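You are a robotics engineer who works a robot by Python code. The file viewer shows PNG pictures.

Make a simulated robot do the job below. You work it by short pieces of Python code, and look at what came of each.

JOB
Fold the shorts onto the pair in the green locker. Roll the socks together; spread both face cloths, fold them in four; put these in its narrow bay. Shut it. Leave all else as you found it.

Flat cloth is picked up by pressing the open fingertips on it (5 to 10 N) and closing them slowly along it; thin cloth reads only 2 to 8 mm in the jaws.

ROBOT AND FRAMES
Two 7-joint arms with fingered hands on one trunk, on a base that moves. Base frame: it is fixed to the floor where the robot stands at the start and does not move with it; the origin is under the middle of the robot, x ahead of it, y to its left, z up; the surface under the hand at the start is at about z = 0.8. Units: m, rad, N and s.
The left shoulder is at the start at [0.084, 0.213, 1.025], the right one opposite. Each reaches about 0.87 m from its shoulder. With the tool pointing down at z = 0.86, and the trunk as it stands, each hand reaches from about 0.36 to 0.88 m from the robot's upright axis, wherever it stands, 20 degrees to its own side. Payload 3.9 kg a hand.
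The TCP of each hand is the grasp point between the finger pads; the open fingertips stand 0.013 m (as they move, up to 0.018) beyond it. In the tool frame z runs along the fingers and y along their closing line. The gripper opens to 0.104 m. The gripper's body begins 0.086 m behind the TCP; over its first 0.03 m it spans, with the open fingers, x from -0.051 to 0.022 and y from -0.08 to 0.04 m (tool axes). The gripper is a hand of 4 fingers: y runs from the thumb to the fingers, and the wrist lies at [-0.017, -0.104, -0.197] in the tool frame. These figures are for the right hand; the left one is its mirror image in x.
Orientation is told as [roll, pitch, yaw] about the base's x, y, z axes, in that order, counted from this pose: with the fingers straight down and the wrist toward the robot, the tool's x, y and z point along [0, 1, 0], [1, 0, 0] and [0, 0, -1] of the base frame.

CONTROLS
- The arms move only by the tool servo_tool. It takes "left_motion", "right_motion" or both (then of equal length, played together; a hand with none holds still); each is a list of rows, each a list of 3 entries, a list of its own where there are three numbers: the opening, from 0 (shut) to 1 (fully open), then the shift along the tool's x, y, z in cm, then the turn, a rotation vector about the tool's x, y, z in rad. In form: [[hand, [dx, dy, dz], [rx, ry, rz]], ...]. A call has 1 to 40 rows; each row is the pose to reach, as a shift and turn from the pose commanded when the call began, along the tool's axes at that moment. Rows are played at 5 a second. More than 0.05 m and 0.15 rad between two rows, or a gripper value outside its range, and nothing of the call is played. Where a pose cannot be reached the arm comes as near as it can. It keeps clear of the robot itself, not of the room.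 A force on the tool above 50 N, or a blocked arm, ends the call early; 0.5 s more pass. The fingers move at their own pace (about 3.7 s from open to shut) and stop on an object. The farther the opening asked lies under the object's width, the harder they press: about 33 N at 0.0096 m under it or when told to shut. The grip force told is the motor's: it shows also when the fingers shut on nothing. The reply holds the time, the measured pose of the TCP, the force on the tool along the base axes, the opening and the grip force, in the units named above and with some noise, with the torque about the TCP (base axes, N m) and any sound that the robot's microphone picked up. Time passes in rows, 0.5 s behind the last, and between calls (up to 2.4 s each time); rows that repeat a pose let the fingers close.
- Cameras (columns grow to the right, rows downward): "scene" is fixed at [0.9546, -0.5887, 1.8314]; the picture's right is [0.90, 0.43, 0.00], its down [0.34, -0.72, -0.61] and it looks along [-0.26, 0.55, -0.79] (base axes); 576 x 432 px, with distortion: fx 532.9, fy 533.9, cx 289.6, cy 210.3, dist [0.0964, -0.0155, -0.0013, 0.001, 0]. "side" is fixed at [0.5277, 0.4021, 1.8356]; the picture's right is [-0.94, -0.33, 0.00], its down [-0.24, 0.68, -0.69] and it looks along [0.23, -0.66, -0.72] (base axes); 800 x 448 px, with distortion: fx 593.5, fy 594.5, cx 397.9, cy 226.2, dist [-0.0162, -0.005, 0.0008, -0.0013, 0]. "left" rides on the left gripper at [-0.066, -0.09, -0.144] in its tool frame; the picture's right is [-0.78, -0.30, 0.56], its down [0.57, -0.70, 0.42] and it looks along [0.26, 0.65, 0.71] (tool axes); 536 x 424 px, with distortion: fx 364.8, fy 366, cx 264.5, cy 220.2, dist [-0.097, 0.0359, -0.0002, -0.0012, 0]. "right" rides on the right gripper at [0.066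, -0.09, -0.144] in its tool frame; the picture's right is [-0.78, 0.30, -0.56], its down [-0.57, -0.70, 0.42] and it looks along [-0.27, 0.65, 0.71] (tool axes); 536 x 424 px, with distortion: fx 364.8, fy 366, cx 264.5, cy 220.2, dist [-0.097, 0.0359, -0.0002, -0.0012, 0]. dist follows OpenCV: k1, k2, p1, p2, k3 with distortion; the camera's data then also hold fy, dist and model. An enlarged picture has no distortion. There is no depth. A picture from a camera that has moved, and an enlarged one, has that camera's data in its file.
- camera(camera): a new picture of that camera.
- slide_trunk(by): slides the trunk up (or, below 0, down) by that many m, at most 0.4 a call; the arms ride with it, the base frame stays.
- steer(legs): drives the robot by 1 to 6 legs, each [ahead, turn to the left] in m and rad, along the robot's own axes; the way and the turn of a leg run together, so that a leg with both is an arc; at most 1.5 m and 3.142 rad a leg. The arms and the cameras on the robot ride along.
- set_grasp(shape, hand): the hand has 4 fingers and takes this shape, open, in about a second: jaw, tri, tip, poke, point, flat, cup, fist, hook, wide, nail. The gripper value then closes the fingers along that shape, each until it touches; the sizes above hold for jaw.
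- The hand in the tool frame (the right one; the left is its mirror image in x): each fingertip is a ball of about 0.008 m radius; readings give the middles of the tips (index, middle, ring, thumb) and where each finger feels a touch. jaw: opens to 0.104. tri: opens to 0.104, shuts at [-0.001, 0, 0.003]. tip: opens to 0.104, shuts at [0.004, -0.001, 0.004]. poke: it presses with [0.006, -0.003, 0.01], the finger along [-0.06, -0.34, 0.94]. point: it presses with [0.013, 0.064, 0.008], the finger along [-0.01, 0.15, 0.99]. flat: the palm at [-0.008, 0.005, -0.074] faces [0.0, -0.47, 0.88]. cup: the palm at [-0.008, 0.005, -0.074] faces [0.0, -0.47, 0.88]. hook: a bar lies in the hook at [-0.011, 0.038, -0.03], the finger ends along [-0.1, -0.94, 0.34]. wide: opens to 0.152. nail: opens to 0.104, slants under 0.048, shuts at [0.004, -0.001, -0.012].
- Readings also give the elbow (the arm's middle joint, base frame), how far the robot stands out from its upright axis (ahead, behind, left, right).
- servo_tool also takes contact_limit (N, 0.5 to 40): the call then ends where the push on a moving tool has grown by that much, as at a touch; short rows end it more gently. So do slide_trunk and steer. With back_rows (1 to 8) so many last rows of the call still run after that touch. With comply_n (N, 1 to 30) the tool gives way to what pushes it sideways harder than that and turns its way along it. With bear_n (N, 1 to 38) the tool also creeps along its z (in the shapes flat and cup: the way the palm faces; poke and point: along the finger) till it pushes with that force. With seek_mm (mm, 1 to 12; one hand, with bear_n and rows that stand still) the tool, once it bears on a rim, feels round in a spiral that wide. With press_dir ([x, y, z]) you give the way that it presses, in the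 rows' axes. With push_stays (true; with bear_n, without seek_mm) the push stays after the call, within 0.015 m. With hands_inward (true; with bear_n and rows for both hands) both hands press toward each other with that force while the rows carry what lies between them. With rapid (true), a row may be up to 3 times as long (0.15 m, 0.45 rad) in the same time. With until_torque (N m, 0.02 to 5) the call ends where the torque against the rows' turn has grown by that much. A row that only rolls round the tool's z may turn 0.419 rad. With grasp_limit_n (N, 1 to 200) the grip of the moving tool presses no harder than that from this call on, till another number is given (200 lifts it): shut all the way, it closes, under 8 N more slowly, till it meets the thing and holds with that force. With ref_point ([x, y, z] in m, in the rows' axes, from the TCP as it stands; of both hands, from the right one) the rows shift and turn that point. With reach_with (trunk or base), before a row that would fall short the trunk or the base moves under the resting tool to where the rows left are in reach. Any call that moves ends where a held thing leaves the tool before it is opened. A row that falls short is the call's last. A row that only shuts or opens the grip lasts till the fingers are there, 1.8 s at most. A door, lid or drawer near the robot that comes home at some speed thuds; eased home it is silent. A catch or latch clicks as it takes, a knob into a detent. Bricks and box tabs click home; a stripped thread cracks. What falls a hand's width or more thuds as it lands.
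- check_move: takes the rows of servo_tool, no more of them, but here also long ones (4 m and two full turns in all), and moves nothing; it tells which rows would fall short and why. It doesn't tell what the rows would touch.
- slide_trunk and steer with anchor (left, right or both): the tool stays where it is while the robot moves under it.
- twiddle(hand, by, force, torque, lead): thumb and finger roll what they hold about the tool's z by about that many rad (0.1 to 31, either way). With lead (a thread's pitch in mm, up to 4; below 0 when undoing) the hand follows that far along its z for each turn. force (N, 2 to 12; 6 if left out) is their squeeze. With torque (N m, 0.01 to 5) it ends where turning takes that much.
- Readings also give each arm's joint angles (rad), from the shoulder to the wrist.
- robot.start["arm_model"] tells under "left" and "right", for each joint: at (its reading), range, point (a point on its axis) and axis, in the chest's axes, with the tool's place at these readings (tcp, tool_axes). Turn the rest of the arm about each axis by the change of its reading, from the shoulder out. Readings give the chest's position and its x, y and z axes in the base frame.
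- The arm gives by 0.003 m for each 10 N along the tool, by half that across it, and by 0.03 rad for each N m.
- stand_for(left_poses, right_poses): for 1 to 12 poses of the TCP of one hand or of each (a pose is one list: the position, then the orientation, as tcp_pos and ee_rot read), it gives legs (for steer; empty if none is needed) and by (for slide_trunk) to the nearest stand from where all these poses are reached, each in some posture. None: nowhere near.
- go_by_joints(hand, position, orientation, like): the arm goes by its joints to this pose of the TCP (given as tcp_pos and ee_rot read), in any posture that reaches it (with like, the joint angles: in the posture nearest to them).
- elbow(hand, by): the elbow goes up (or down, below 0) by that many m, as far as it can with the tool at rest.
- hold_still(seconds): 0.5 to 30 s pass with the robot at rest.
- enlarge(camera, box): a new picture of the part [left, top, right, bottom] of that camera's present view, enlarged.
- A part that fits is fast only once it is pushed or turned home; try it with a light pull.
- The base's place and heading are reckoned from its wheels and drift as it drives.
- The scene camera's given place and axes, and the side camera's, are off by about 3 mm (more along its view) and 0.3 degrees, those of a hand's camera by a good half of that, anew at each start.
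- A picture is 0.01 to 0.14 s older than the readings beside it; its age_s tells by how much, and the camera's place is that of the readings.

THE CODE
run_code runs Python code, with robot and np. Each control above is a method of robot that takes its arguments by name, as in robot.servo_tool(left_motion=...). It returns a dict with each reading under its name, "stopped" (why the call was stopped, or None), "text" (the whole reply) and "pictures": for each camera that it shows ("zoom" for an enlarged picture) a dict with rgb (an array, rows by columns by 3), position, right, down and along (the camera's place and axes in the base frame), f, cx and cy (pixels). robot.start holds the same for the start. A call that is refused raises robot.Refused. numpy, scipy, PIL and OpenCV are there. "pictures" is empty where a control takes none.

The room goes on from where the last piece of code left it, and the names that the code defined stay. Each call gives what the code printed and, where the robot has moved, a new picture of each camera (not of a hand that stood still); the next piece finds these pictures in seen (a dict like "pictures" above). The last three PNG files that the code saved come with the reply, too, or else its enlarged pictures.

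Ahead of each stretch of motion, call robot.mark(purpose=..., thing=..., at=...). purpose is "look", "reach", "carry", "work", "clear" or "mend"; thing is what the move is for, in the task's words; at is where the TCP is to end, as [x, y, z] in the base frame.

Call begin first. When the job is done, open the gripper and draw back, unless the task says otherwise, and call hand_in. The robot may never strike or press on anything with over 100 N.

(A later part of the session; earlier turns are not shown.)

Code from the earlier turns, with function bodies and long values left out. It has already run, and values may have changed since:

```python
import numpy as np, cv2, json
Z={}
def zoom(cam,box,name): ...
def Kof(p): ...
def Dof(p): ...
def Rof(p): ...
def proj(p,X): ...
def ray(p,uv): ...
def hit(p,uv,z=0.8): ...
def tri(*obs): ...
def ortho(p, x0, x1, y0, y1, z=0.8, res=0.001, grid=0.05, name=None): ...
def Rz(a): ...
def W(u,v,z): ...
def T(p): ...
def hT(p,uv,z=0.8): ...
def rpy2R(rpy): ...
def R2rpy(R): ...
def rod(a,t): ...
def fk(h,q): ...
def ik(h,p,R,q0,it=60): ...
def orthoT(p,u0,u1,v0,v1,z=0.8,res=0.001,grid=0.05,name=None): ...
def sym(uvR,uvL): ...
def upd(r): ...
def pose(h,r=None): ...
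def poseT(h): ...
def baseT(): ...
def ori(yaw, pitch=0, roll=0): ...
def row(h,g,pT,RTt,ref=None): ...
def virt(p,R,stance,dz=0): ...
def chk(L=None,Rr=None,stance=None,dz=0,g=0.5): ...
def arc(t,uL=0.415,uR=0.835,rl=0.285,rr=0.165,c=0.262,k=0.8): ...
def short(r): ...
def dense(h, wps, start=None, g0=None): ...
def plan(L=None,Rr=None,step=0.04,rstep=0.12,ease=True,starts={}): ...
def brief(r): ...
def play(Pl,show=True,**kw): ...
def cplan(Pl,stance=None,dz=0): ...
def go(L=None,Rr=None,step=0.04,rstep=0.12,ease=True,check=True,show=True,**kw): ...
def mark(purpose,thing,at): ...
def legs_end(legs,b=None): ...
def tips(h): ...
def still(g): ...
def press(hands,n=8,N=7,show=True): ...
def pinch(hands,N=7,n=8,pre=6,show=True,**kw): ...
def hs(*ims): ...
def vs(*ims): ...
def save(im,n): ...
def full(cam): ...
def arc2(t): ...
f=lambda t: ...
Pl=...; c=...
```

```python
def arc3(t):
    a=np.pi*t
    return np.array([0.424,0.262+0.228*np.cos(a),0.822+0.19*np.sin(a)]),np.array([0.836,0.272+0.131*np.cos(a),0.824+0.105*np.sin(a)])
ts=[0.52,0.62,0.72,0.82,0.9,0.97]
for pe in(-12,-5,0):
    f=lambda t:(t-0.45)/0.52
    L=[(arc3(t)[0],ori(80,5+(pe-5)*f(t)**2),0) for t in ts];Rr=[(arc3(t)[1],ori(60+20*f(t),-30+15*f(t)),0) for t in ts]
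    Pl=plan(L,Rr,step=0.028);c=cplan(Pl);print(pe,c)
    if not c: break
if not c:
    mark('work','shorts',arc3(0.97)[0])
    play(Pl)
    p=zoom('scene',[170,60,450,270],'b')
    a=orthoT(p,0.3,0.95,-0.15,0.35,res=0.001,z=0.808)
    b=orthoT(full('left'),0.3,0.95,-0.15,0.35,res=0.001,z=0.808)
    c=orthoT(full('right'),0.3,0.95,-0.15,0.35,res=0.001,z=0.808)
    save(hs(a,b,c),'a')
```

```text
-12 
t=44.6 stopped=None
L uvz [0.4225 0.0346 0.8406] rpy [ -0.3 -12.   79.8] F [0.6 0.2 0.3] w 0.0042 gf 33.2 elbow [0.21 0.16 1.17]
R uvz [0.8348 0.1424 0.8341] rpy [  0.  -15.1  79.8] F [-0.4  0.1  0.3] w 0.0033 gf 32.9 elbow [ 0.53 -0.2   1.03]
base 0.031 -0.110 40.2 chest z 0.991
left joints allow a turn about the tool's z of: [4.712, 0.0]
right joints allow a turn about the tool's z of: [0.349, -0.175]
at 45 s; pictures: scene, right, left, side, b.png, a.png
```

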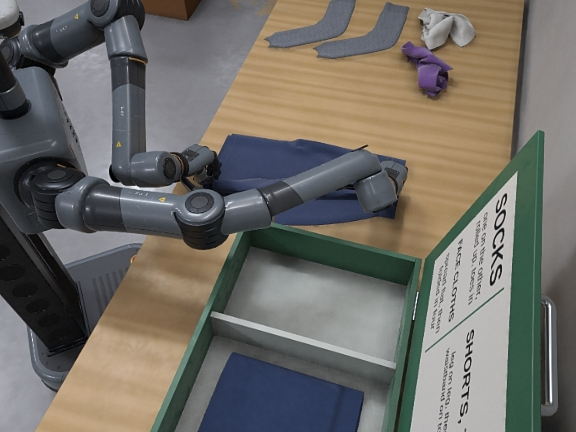

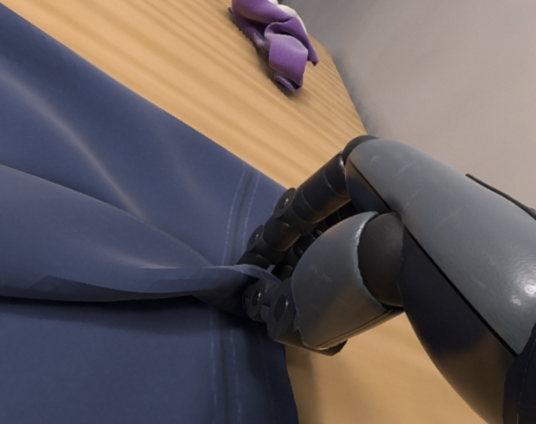

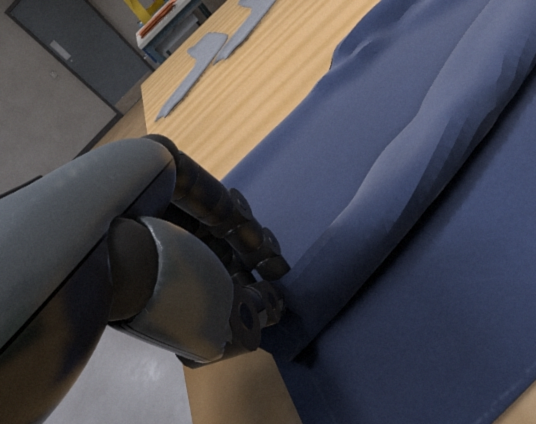

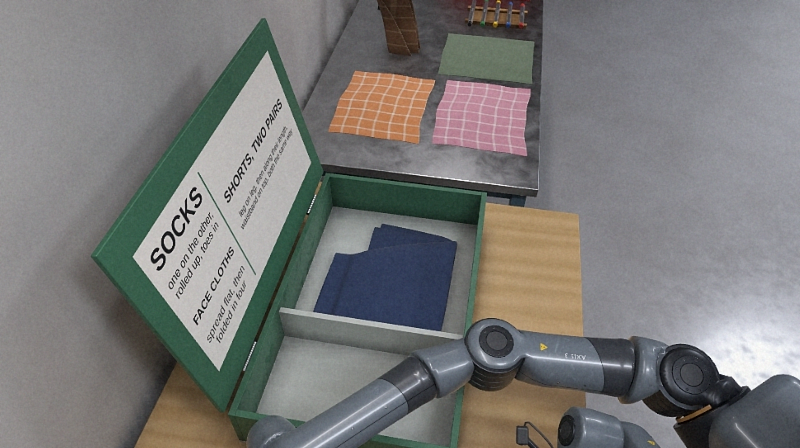

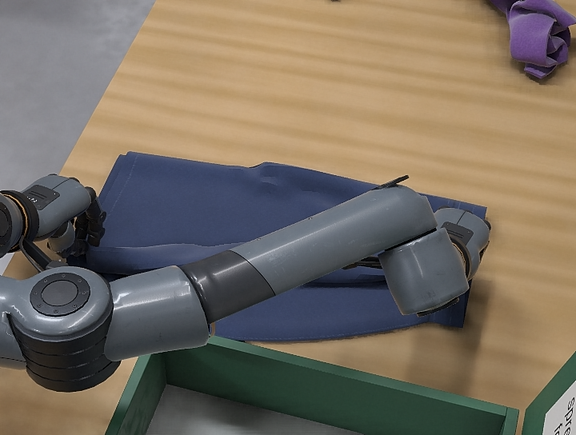

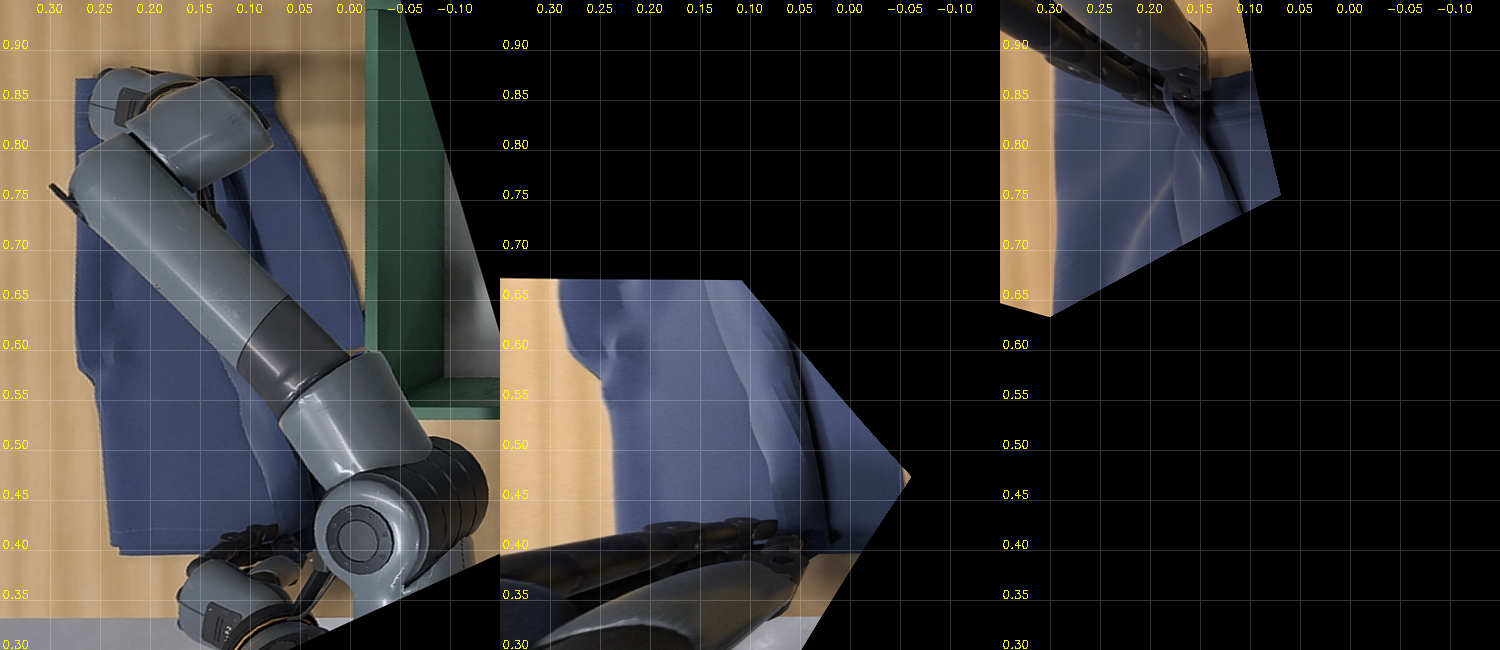

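```python
mark('clear','shorts',(0.423,0.028,0.842))
pl,Rl=poseT('left');pr,Rq=poseT('right')
Pl={'left':[(pl+[0,-0.003,0],Rl,0.2),(pl+[0,-0.006,0.001],Rl,0.4),(pl+[0,-0.006,0.001],Rl,0.55),(pl+[0,-0.006,0.001],Rl,0.55)],
    'right':[(pr+[0,-0.002,0.002],Rq,0.2),(pr+[0,-0.004,0.005],Rq,0.4),(pr+[0,-0.004,0.005],Rq,0.55),(pr+[0,-0.004,0.005],Rq,0.55)]}
play(Pl)
p=zoom('scene',[170,60,450,270],'b')
```

```text
t=46.4 stopped=None
L uvz [0.4229 0.029  0.8413] rpy [ -0.4 -12.   79.8] F [ 0.2  0.3 -0.3] w 0.0564 gf 0.0 elbow [0.21 0.16 1.16]
R uvz [0.8348 0.1381 0.8394] rpy [  0.  -15.1  79.8] F [-0.6  0.2 -0.4] w 0.0561 gf 0.1 elbow [ 0.53 -0.21  1.03]
base 0.031 -0.110 40.2 chest z 0.991
left_mean force: [0.29, 0.11, -0.3]
right_mean force: [-0.52, 0.07, -0.36]
left joints allow a turn about the tool's z of: [4.712, 0.0]
right joints allow a turn about the tool's z of: [0.349, -0.175]
at 46 s; pictures: scene, right, left, side, b.png
```

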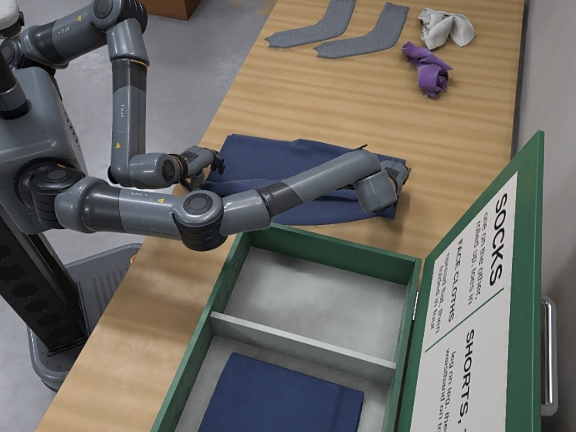

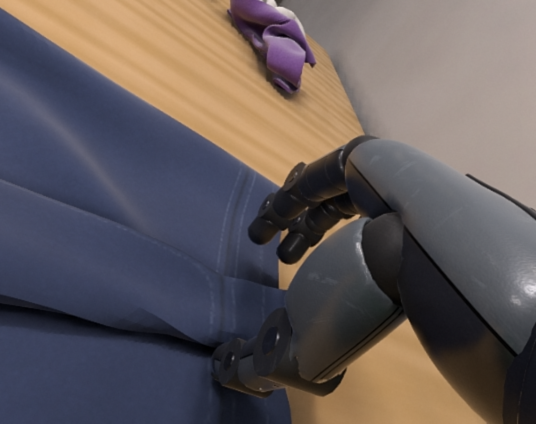

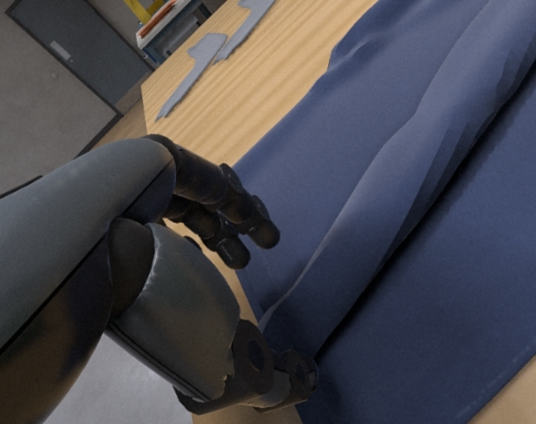

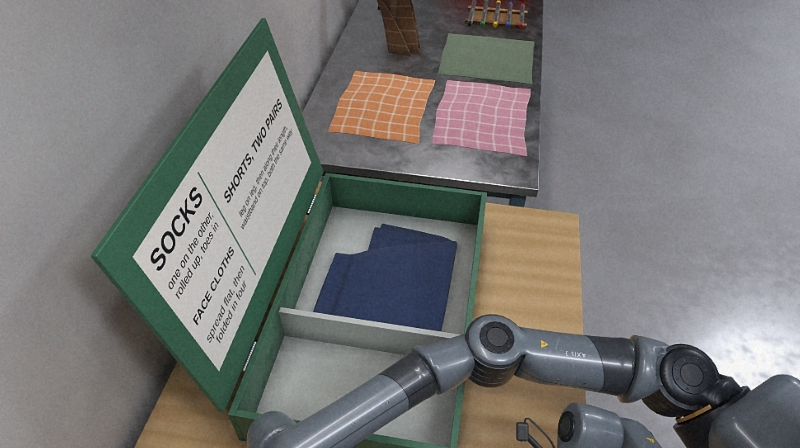

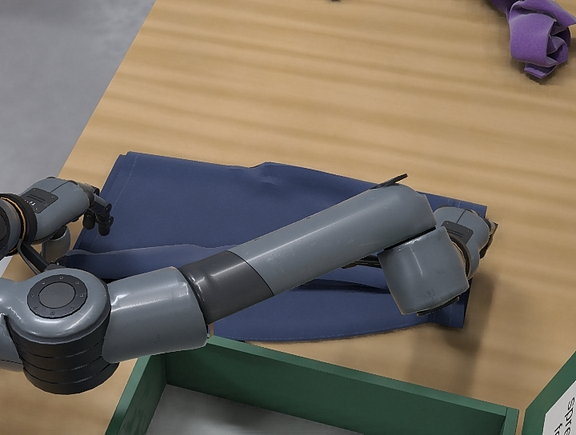

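```python
P4={c:full(c) for c in('left','right')}
a=zoom('left',[200,60,536,400],'a');b=zoom('scene',[185,150,305,240],'b');c=zoom('right',[0,130,330,424],'c')
print(tips('left'),tips('right'))
```

```text
[[ 0.439   0.0631  0.8449]
 [ 0.4183  0.066   0.8448]
 [ 0.3969  0.0705  0.8476]
 [ 0.4175 -0.0059  0.8309]] [[0.8315 0.1754 0.845 ]
 [0.8519 0.1712 0.8441]
 [0.8738 0.1664 0.8484]
 [0.8285 0.1043 0.8272]]
at 46 s; pictures: a.png, b.png, c.png
```

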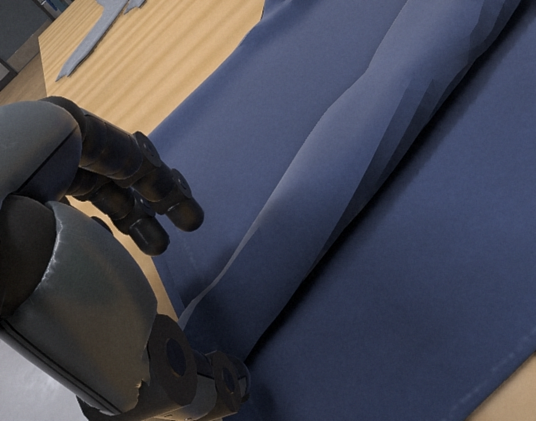

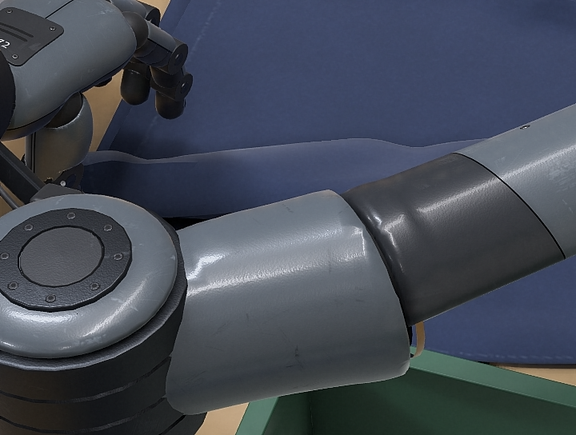

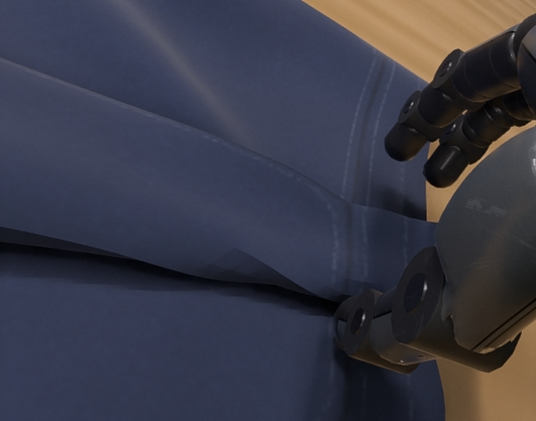

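```python
def triT(*o):
    X,e=tri(*o);return T(X),np.round(e,4)
print('tip',triT((Z['a'],(187,214)),(Z['b'],(171,102))),proj(Z['b'],W(*tips('left')[0])),proj(Z['a'],W(*tips('left')[0])))
print('notch',triT((Z['a'],(366,73)),(Z['b'],(415,147))))
print('bump',triT((Z['a'],(330,107)),(Z['b'],(365,139))))
print('hem',triT((Z['a'],(212,288)),(Z['b'],(140,160))))
print('hem corner',triT((Z['a'],(180,325)),(Z['b'],(84,157))))
for z in(0.812,0.825,0.835):print(z,[hT(Z['c'],uv,z) for uv in[(430,222),(350,203),(260,155),(100,95),(0,58)]])
for z in(0.81,):print('bend',[hT(Z['c'],uv,z) for uv in[(335,300),(200,280),(0,245)]],[hT(Z['a'],uv,z) for uv in[(250,360),(370,205),(500,40)]])
```

```text
tip (array([0.4333, 0.0847, 0.8292]), array([0.0004, 0.0004])) [[163.6774 114.6389]] [[189.3572 211.7523]]
notch (array([0.5598, 0.1063, 0.8065]), array([0.0035, 0.0035]))
bump (array([0.5325, 0.1054, 0.8056]), array([0.0031, 0.0031]))
hem (array([0.4094, 0.0847, 0.7743]), array([0.0006, 0.0006]))
hem corner (array([0.3802, 0.0776, 0.7753]), array([0.0007, 0.0007]))
0.812 [array([0.8729, 0.175 , 0.812 ]), array([0.8284, 0.1637, 0.812 ]), array([0.7859, 0.1659, 0.812 ]), array([0.7288, 0.1587, 0.812 ]), array([0.7011, 0.1549, 0.812 ])]
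0.825 [array([0.8615, 0.1616, 0.825 ]), array([0.821 , 0.1512, 0.825 ]), array([0.7824, 0.1533, 0.825 ]), array([0.7305, 0.1467, 0.825 ]), array([0.7053, 0.1433, 0.825 ])]
0.835 [array([0.8527, 0.1512, 0.835 ]), array([0.8154, 0.1417, 0.835 ]), array([0.7797, 0.1436, 0.835 ]), array([0.7318, 0.1375, 0.835 ]), array([0.7086, 0.1344, 0.835 ])]
bend [array([0.8279, 0.1198, 0.81  ]), array([0.7806, 0.1099, 0.81  ]), array([0.7312, 0.101 , 0.81  ])] [array([0.4199, 0.005 , 0.81  ]), array([0.501, 0.026, 0.81 ]), array([0.5956, 0.0496, 0.81  ])]
at 46 s; pictures: none, as the robot has not moved
```

```python
def attip(tip,R,off): return np.array(tip,float)-R@np.array(off,float)
FO=[0,0.0363,0.004]
for pl_,pr_ in((18,18),(15,12),(12,8)):
    RL=ori(80,pl_);RR=ori(76,pr_)
    L=[(attip((0.45,0.09,0.85),ori(80,5),FO),ori(80,5),0.55),(attip((0.465,0.10,0.819),RL,FO),RL,0.55)]
    Rr=[(attip((0.81,0.19,0.85),ori(78,0),FO),ori(78,0),0.55),(attip((0.79,0.192,0.823),RR,FO),RR,0.55)]
    L2=[(attip((0.46,0.03,0.819),RL,FO),RL,0.55),(attip((0.455,-0.035,0.82),RL,FO),RL,0.55),(attip((0.455,-0.055,0.84),RL,FO),RL,0.55)]
    R2=[(attip((0.79,0.125,0.823),RR,FO),RR,0.55),(attip((0.79,0.065,0.824),RR,FO),RR,0.55),(attip((0.79,0.045,0.845),RR,FO),RR,0.55)]
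    c=cplan(plan(L+L2,Rr+R2,step=0.02));print(pl_,pr_,c)
    if not c:break
if not c:
    mark('mend','shorts',L2[1][0])
    go(L,Rr,step=0.02,rstep=0.1)
```

```text
18 18 
t=49.3 stopped=None
L uvz [0.4591 0.0662 0.8346] rpy [ 0.1 17.7 80. ] F [-0.2  0.6  0.2] w 0.0564 gf 0.1 elbow [0.18 0.26 1.14]
R uvz [0.7812 0.158  0.8383] rpy [-0.  17.8 76.2] F [0.4 0.1 0.8] w 0.0561 gf 0.0 elbow [ 0.5  -0.08  1.03]
base 0.031 -0.110 40.2 chest z 0.990
left joints allow a turn about the tool's z of: [4.538, -0.349]
right joints allow a turn about the tool's z of: [1.047, 0.0]
at 49 s; pictures: scene, right, left, side
```

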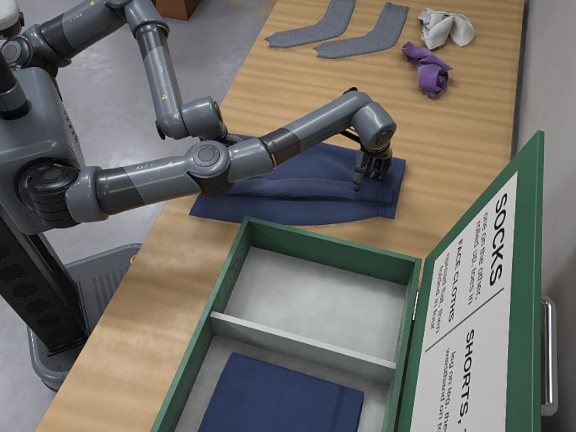

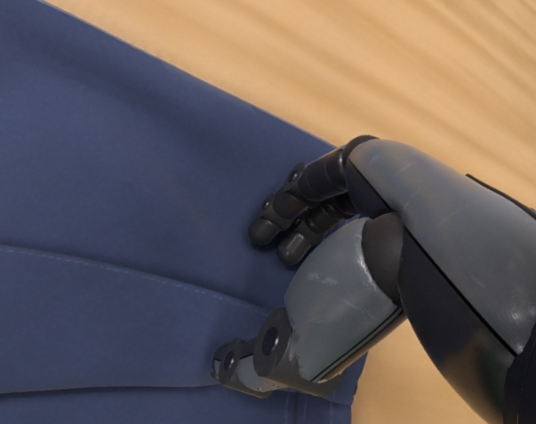

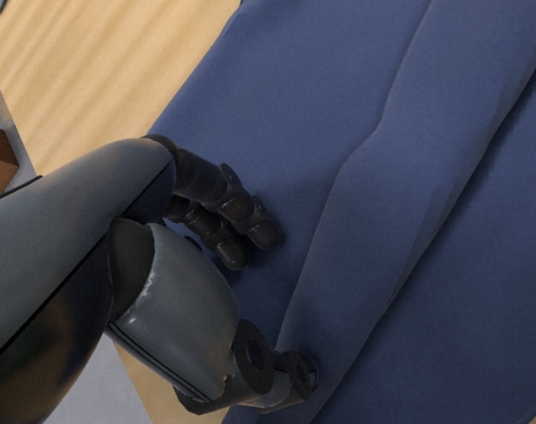

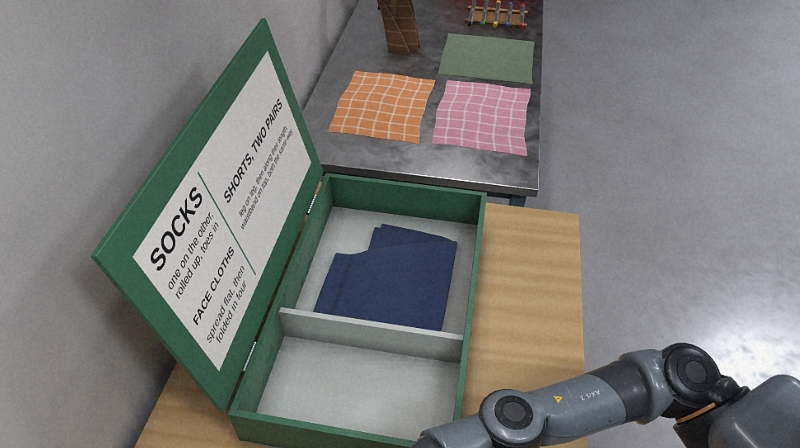

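```python
go(L2,R2,step=0.014,rstep=0.1)
p=zoom('scene',[170,60,450,270],'b')
```

```text
t=52.6 stopped=None
L uvz [ 0.4497 -0.0866  0.8557] rpy [ 0.4 18.3 80.1] F [0.3 0.6 0. ] w 0.0564 gf 0.0 elbow [0.22 0.16 1.14]
R uvz [0.7823 0.0144 0.8601] rpy [ 0.  18.  75.9] F [0.5 0.1 0.1] w 0.0561 gf 0.1 elbow [ 0.53 -0.26  1.04]
base 0.031 -0.110 40.2 chest z 0.990
left joints allow a turn about the tool's z of: [2.094, 0.0]
right joints allow a turn about the tool's z of: [1.571, -0.349]
at 53 s; pictures: scene, right, left, side, b.png
```

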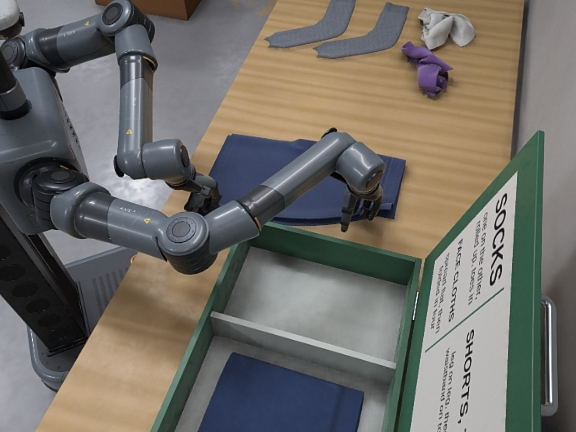

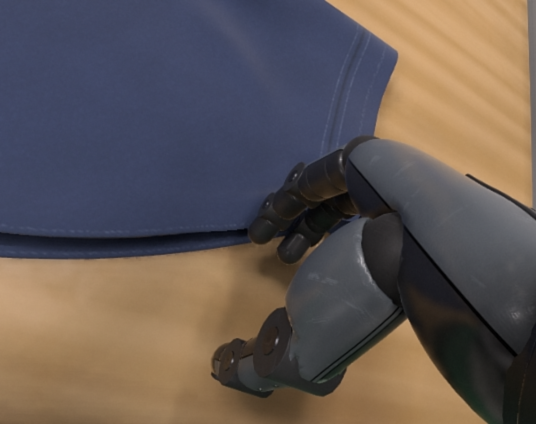

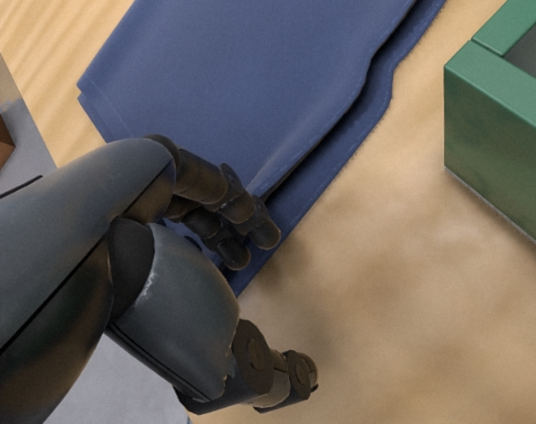

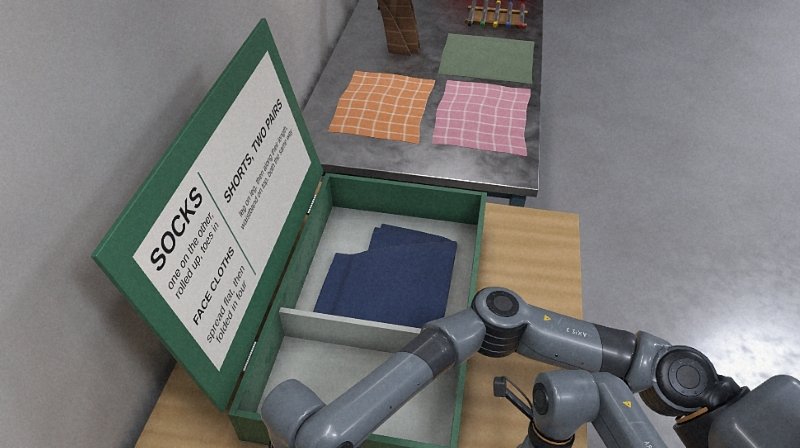

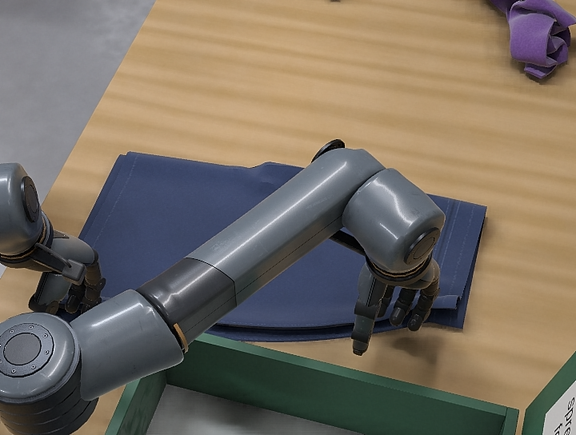

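```python
L=[((0.45,0.0,0.93),ori(70,10),0.6),((0.52,0.16,0.95),ori(35,3),0.62),((0.61,0.225,0.92),ori(3),0.65),((0.615,0.225,0.88),ori(0),0.65)]
Rr=[((0.78,0.02,0.92),ori(65,10),0.6),((0.72,0.02,0.96),ori(35,3),0.62),((0.62,0.025,0.93),ori(3),0.65),((0.615,0.025,0.88),ori(0),0.65)]
print(cplan(plan(L+[((0.615,0.225,0.815),ori(0),0.65)],Rr+[((0.615,0.025,0.815),ori(0),0.65)])))
for st in[(0.16,-0.27,-30),(0.14,-0.22,-30),(0.17,-0.3,-40),(0.17,-0.3,-20)]:
  for dz in(0,0.12):
   for pt in(0,-20):
    P=[(0.7,1.2,pt),(0.87,1.2,pt),(0.87,1.1,pt),(0.75,0.97,pt),(0.625,0.86,pt/2)]
    print(st,dz,pt,short(chk([((u,-0.39,z),ori(0,p_)) for u,z,p_ in P],[((u,-0.59,z),ori(0,p_)) for u,z,p_ in P],st,dz)))
```

```text
(0.16, -0.27, -30) 0 0 R:row 2, 3, 4 (row 2: the arm is stretched; short by 0.127 m and 0.0 rad; the last pose is in reach with the tru
(0.16, -0.27, -30) 0 -20 L:row 5 (row 5: joint 4, 6 at its end (1 is at the shoulder); short by 0.036 m and 0.035 rad; another posture of; R:row 2, 3 (row 2: the arm is stretched; short by 0.035 m and 0.0 rad; another posture of the arm reaches the la
(0.16, -0.27, -30) 0.12 0 R:row 2, 3 (row 2: the arm is stretched; short by 0.058 m and 0.0 rad; another posture of the arm reaches the la
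(0.16, -0.27, -30) 0.12 -20 
(0.14, -0.22, -30) 0 0 L:row 2 (row 2: the arm is stretched; short by 0.006 m and 0.0 rad; another posture of the arm reaches the last ; R:row 2, 3, 4 (row 2: the arm is stretched; short by 0.16 m and 0.0 rad; another posture of the arm reaches the 
(0.14, -0.22, -30) 0 -20 R:row 2, 3 (row 2: the arm is stretched; short by 0.065 m and 0.0 rad; the last pose is in reach with the trunk 
(0.14, -0.22, -30) 0.12 0 R:row 2, 3, 4 (row 2: the arm is stretched; short by 0.089 m and 0.0 rad; the last pose is in reach with the tru
(0.14, -0.22, -30) 0.12 -20 R:row 2 (row 2: the arm is stretched; short by 0.01 m and 0.0 rad; the last pose is in reach with the trunk move
(0.17, -0.3, -40) 0 0 L:row 5 (row 5: joint 4 at its end (1 is at the shoulder); short by 0.113 m and 0.0 rad; another posture of the ; R:row 2, 3, 4 (row 2: the arm is stretched; short by 0.154 m and 0.0 rad; another posture of the arm reaches the
(0.17, -0.3, -40) 0 -20 L:row 4, 5 (row 4: joint 3, 4 at its end (1 is at the shoulder); short by 0.008 m and 0.0 rad; another posture o; R:row 2, 3 (row 2: the arm is stretched; short by 0.061 m and 0.0 rad; another posture of the arm reaches the la
(0.17, -0.3, -40) 0.12 0 L:row 5 (row 5: joint 4, 6 at its end (1 is at the shoulder); short by 0.08 m and 0.0 rad; another posture of th; R:row 2, 3, 4 (row 2: the arm is stretched; short by 0.085 m and 0.0 rad; another posture of the arm reaches the
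(0.17, -0.3, -40) 0.12 -20 R:row 2 (row 2: the arm is stretched; short by 0.005 m and 0.0 rad; another posture of the arm reaches the last 
(0.17, -0.3, -20) 0 0 R:row 2, 3 (row 2: the arm is stretched; short by 0.071 m and 0.0 rad; the last pose is in reach with the trunk 
(0.17, -0.3, -20) 0 -20 L:row 5 (row 5: joint 4, 6 at its end (1 is at the shoulder); short by 0.006 m and 0.0 rad; another posture of t
(0.17, -0.3, -20) 0.12 0 
(0.17, -0.3, -20) 0.12 -20
at 53 s; pictures: scene, side
```

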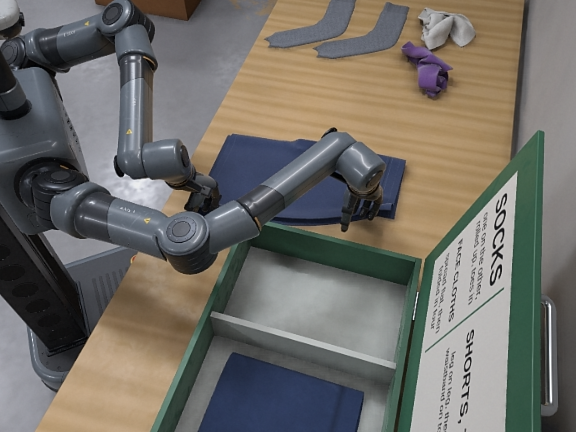

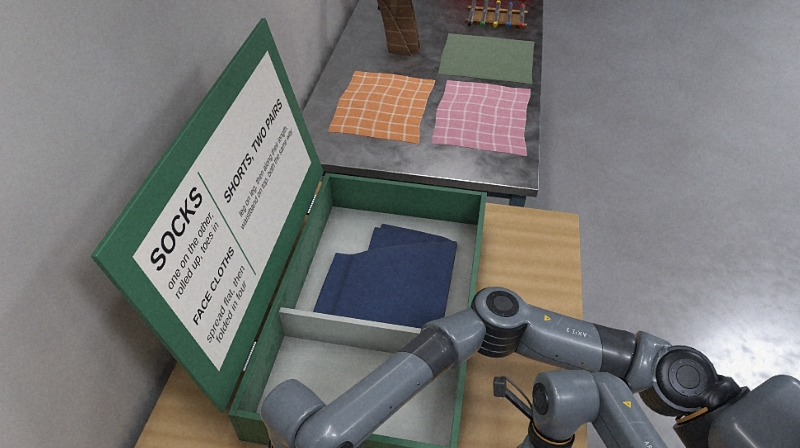

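```python
zoom('scene',[335,165,425,232],'a');zoom('scene',[170,165,260,232],'b');zoom('left',[180,130,380,330],'c');
```

```text
at 53 s; pictures: a.png, b.png, c.png
```

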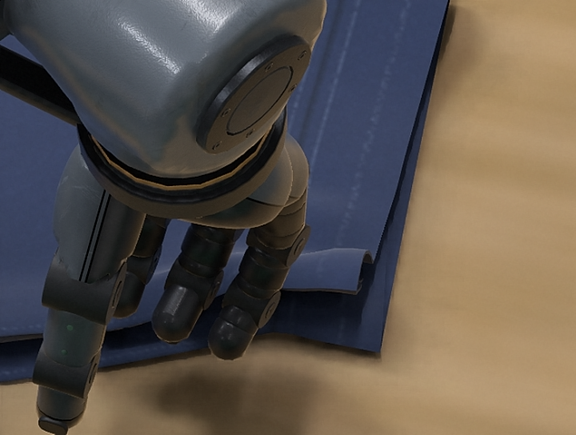

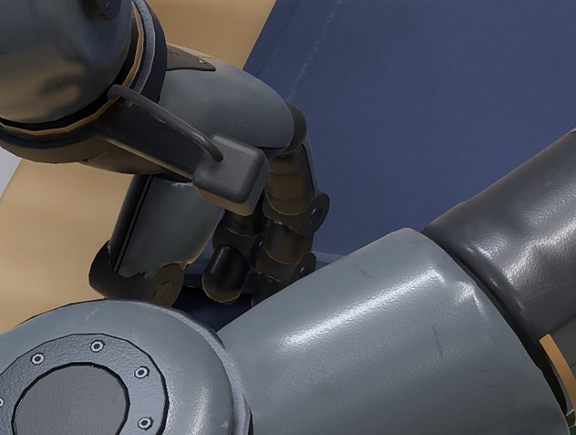

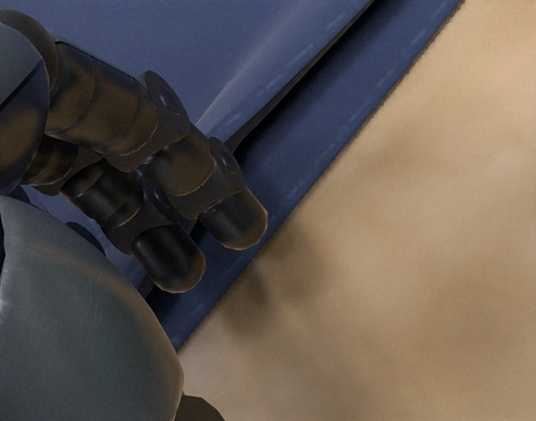

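```python
mark('reach','shorts',(0.615,0.225,0.82))
go(L,Rr,step=0.04)
p=zoom('scene',[170,60,450,270],'b')
a=orthoT(p,0.3,0.95,-0.15,0.35,res=0.001,z=0.808)
b=orthoT(full('left'),0.3,0.95,-0.15,0.35,res=0.001,z=0.808)
c=orthoT(full('right'),0.3,0.95,-0.15,0.35,res=0.001,z=0.808)
save(hs(a,b,c),'a')
```

```text
t=56.6 stopped=None
L uvz [0.6136 0.2256 0.8798] rpy [ 0.  -0.1  0.4] F [0.5 0.3 0.3] w 0.0663 gf 0.1 elbow [0.16 0.31 1.07]
R uvz [0.6143 0.0255 0.8799] rpy [0.  0.1 0.1] F [0.  0.  0.3] w 0.0666 gf 0.0 elbow [ 0.5  -0.34  1.06]
base 0.031 -0.110 40.2 chest z 0.991
left joints allow a turn about the tool's z of: [0.873, -0.698]
right joints allow a turn about the tool's z of: [1.222, -4.363]
at 57 s; pictures: scene, right, left, side, b.png, a.png
```

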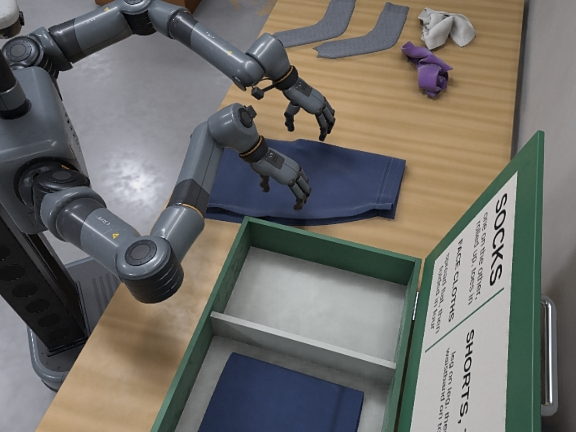

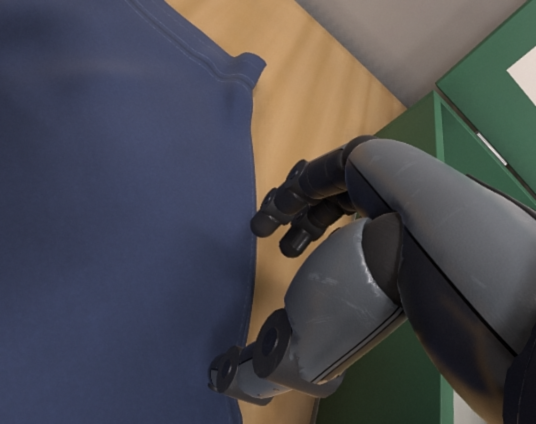

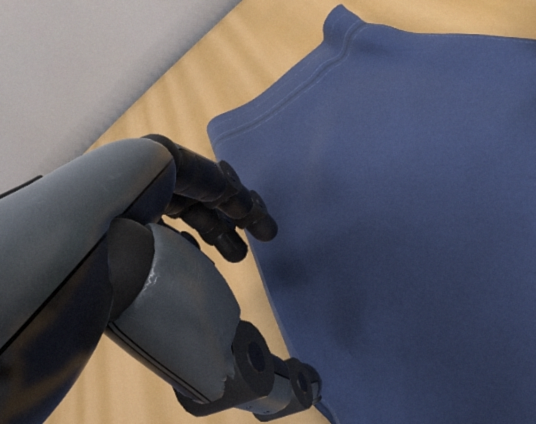

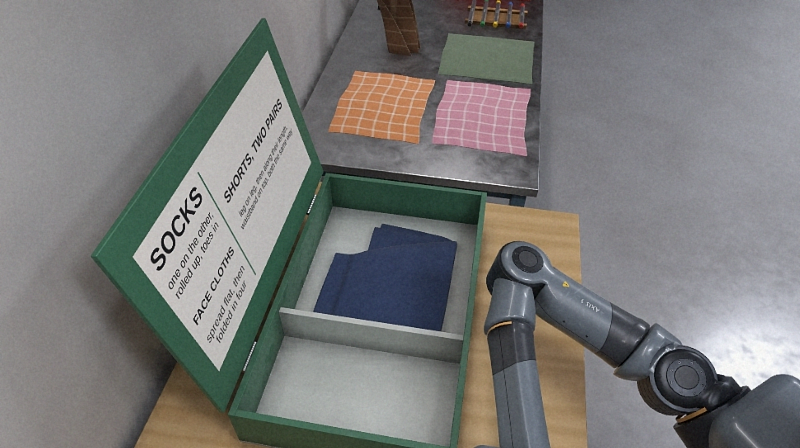

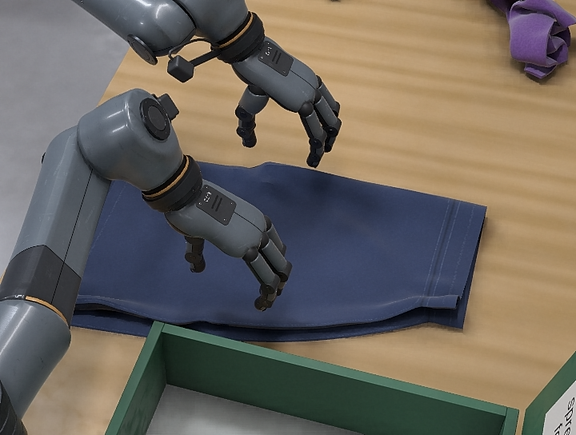

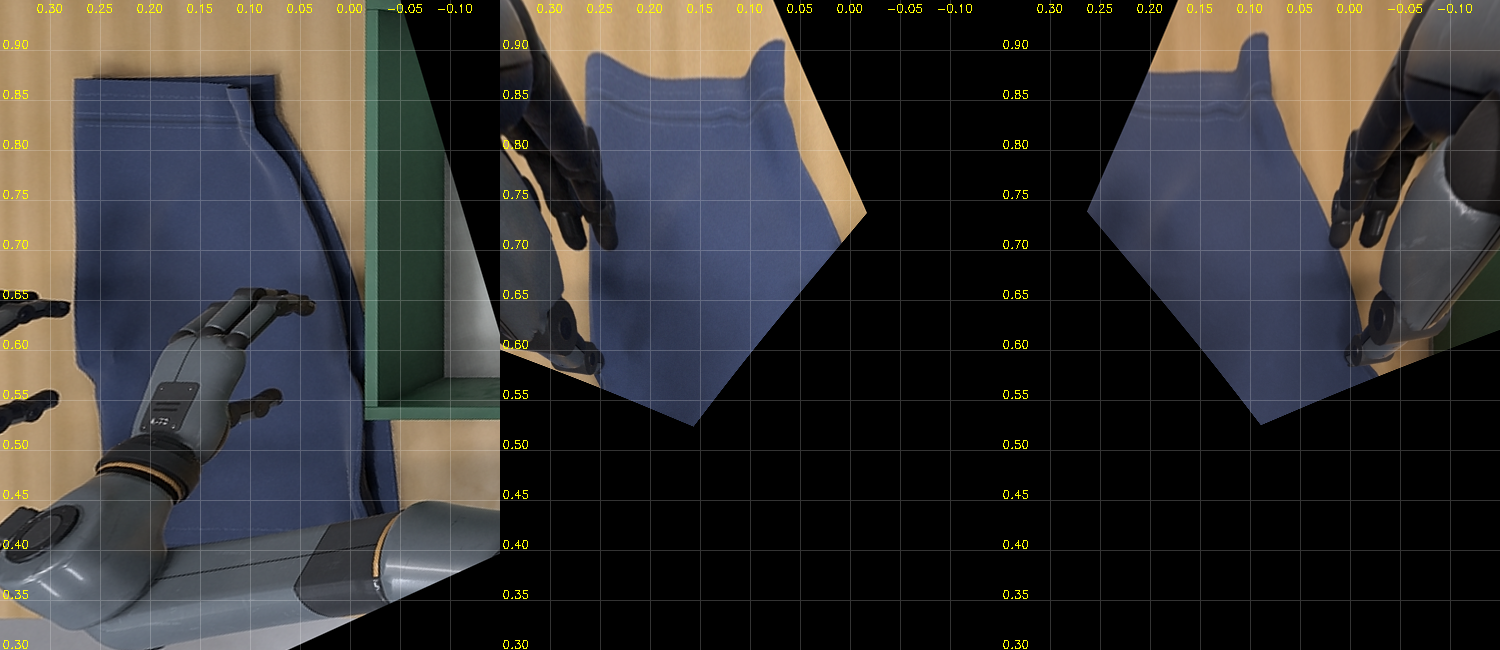

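```python
go([((0.615,0.219,0.827),ori(0),0.65)],[((0.615,0.033,0.83),ori(0),0.65)],step=0.025,show=False)
mark('work','shorts',(0.615,0.219,0.817))
pinch(['left','right'],N=8,pre=6,n=10)
mark('carry','shorts',(0.625,-0.39,0.86))
go([((0.615,0.219,0.85),ori(0),0),((0.615,0.219,0.92),ori(0),0)],[((0.615,0.033,0.853),ori(0),0),((0.615,0.033,0.923),ori(0),0)],step=0.02)
p=zoom('scene',[170,60,450,270],'b')
```

```text
t=64.3 stopped=None
L uvz [0.616  0.2162 0.8145] rpy [ 0.1 -0.9 -0.2] F [ 1.9 -2.   9.7] w 0.0099 gf 33.2 elbow [0.17 0.31 1.04]
R uvz [0.6154 0.0331 0.8188] rpy [ 0.1 -0.9 -0.4] F [0.9 2.  8.8] w 0.0111 gf 32.9 elbow [ 0.51 -0.33  1.04]
base 0.031 -0.110 40.2 chest z 0.991
left_mean force: [1.16, -0.33, 6.45]
right_mean force: [0.24, 0.93, 6.6]
left joints allow a turn about the tool's z of: [0.873, -0.524]
right joints allow a turn about the tool's z of: [1.047, -4.538]
t=66.4 stopped=None
L uvz [0.6154 0.2203 0.9127] rpy [-0.4  0.6 -0.4] F [ 0.7 -2.9 -1. ] w 0.0087 gf 33.0 elbow [0.17 0.3  1.08]
R uvz [0.6165 0.0337 0.9166] rpy [-0.3  0.9  0.2] F [-0.1  3.6 -0.4] w 0.0075 gf 33.0 elbow [ 0.5  -0.33  1.07]
base 0.031 -0.110 40.2 chest z 0.991
left joints allow a turn about the tool's z of: [0.698, -0.524]
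right joints allow a turn about the tool's z of: [1.047, -4.363]
at 66 s; pictures: scene, right, left, side, b.png
```

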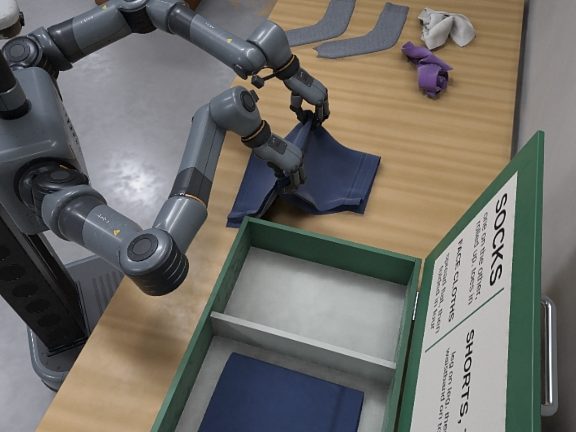

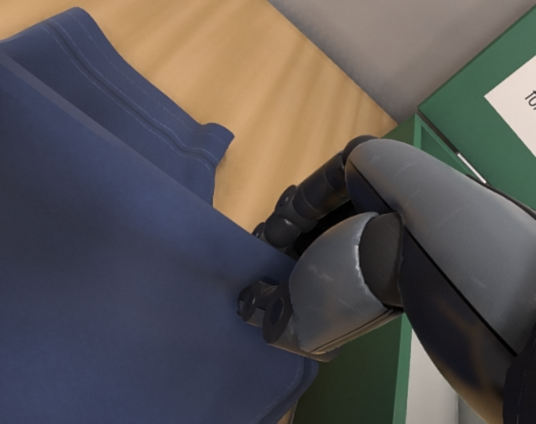

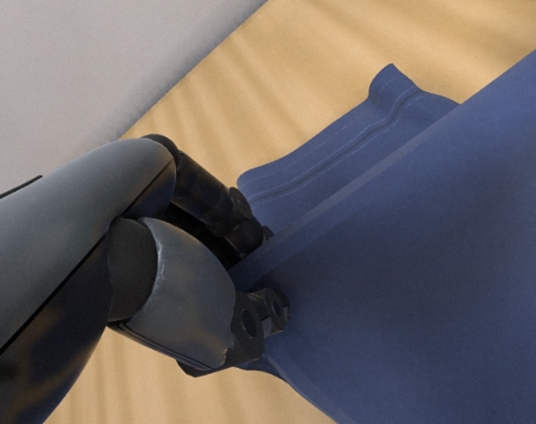

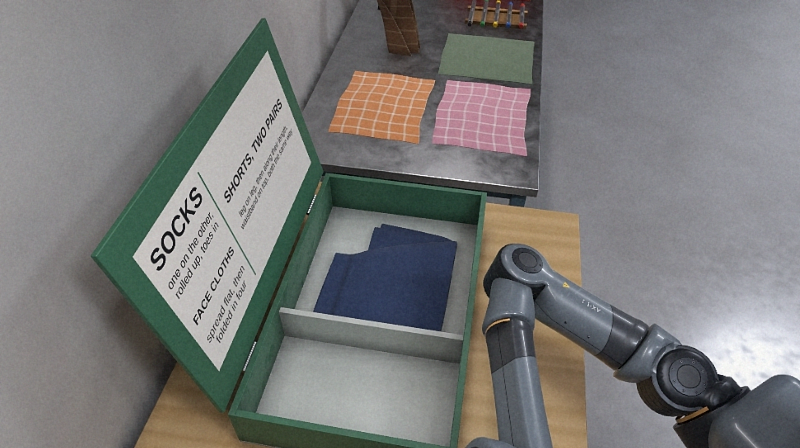

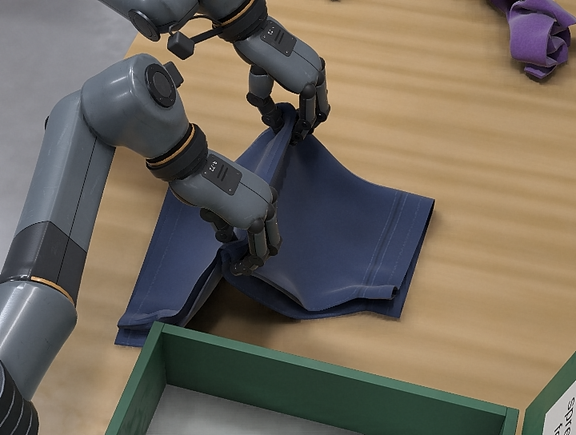

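```python
legs=[[0,-1.575],[0.21,0.45]]
D=legs_end(legs);print(np.round(D,3))
P=[(0.72,1.2,-5),(0.87,1.2,-10),(0.87,1.08,-10),(0.75,0.97,-10),(0.63,0.86,-10)]
c=short(chk([((u,-0.395,z),ori(0,p_)) for u,z,p_ in P],[((u,-0.573,z),ori(0,p_)) for u,z,p_ in P],D,0.12));print(c)
if not c:
    r=upd(robot.slide_trunk(by=0.12))
    pl,Rl=virt((0.72,-0.395,1.2),ori(0,-5),D);pr,Rq=virt((0.72,-0.573,1.2),ori(0,-5),D)
    mid0=np.array([0.616,0.127,1.04]);mid1=(pl+pr)/2;yaw1=np.degrees(baseT()[2])-D[2]
    L=[];Rr=[]
    for f,zf in((0.05,0.45),(0.35,0.8),(0.7,0.95),(1,1)):
        m=mid0+(mid1-mid0)*np.array([f,f,zf]);d=Rz(np.radians(yaw1*f))@np.array([0,0.089,0])
        L.append((m+d,ori(yaw1*f,-5*f),0));Rr.append((m-d,ori(yaw1*f,-5*f),0))
    go(L,Rr,step=0.03,rstep=0.09)
```

```text
[  0.197  -0.236 -24.242]

t=72.4 stopped=None
L uvz [0.3992 0.2924 1.2027] rpy [ 0.3 -5.4 64.8] F [ 0.6  0.2 -1.2] w 0.0045 gf 32.5 elbow [0.02 0.33 1.32]
R uvz [0.5611 0.2167 1.2003] rpy [-0.1 -4.9 64.3] F [-0.2  0.  -1.4] w 0.0060 gf 33.2 elbow [ 0.52 -0.21  1.21]
base 0.031 -0.110 40.2 chest z 1.111
left joints allow a turn about the tool's z of: [2.793, -0.873]
right joints allow a turn about the tool's z of: [0.349, -1.571]
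at 72 s; pictures: scene, right, left, side
```

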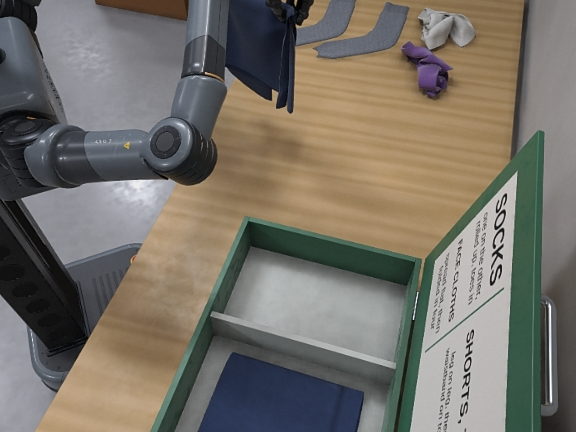

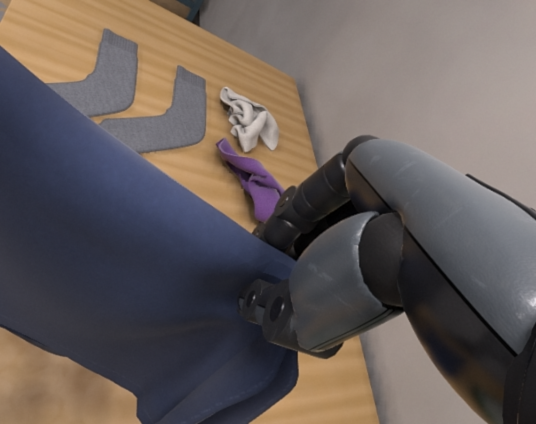

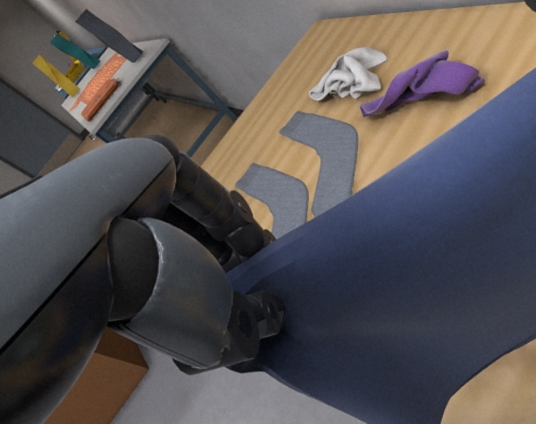

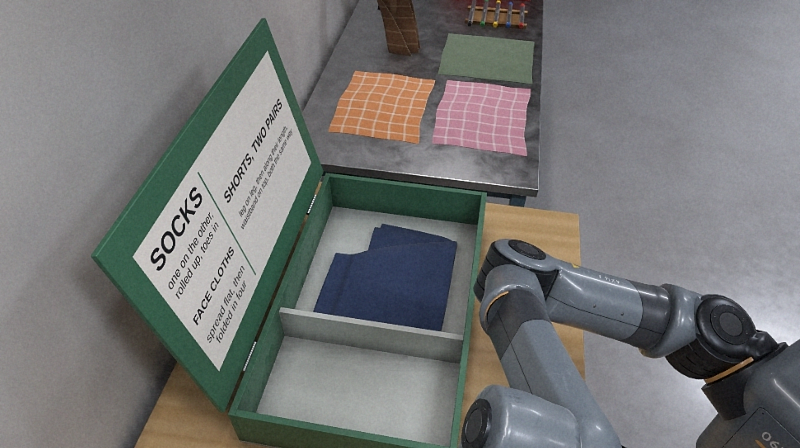

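```python
P5=dict(seen)
r=upd(robot.steer(legs=legs));brief(r)
```

```text
t=80.8 stopped=None
L uvz [ 0.7281 -0.373   1.2027] rpy [ 0.2 -5.3  2.3] F [ 0.5 -1.1 -1.5] w 0.0021 gf 33.5 elbow [ 0.59 -0.02  1.32]
R uvz [ 0.7355 -0.5514  1.2008] rpy [-0.1 -4.9  1.7] F [ 0.5  0.8 -1.3] w 0.0039 gf 33.2 elbow [ 0.34 -0.71  1.21]
base 0.202 -0.231 -22.4 chest z 1.111
at 81 s; pictures: scene, right, left, side
```

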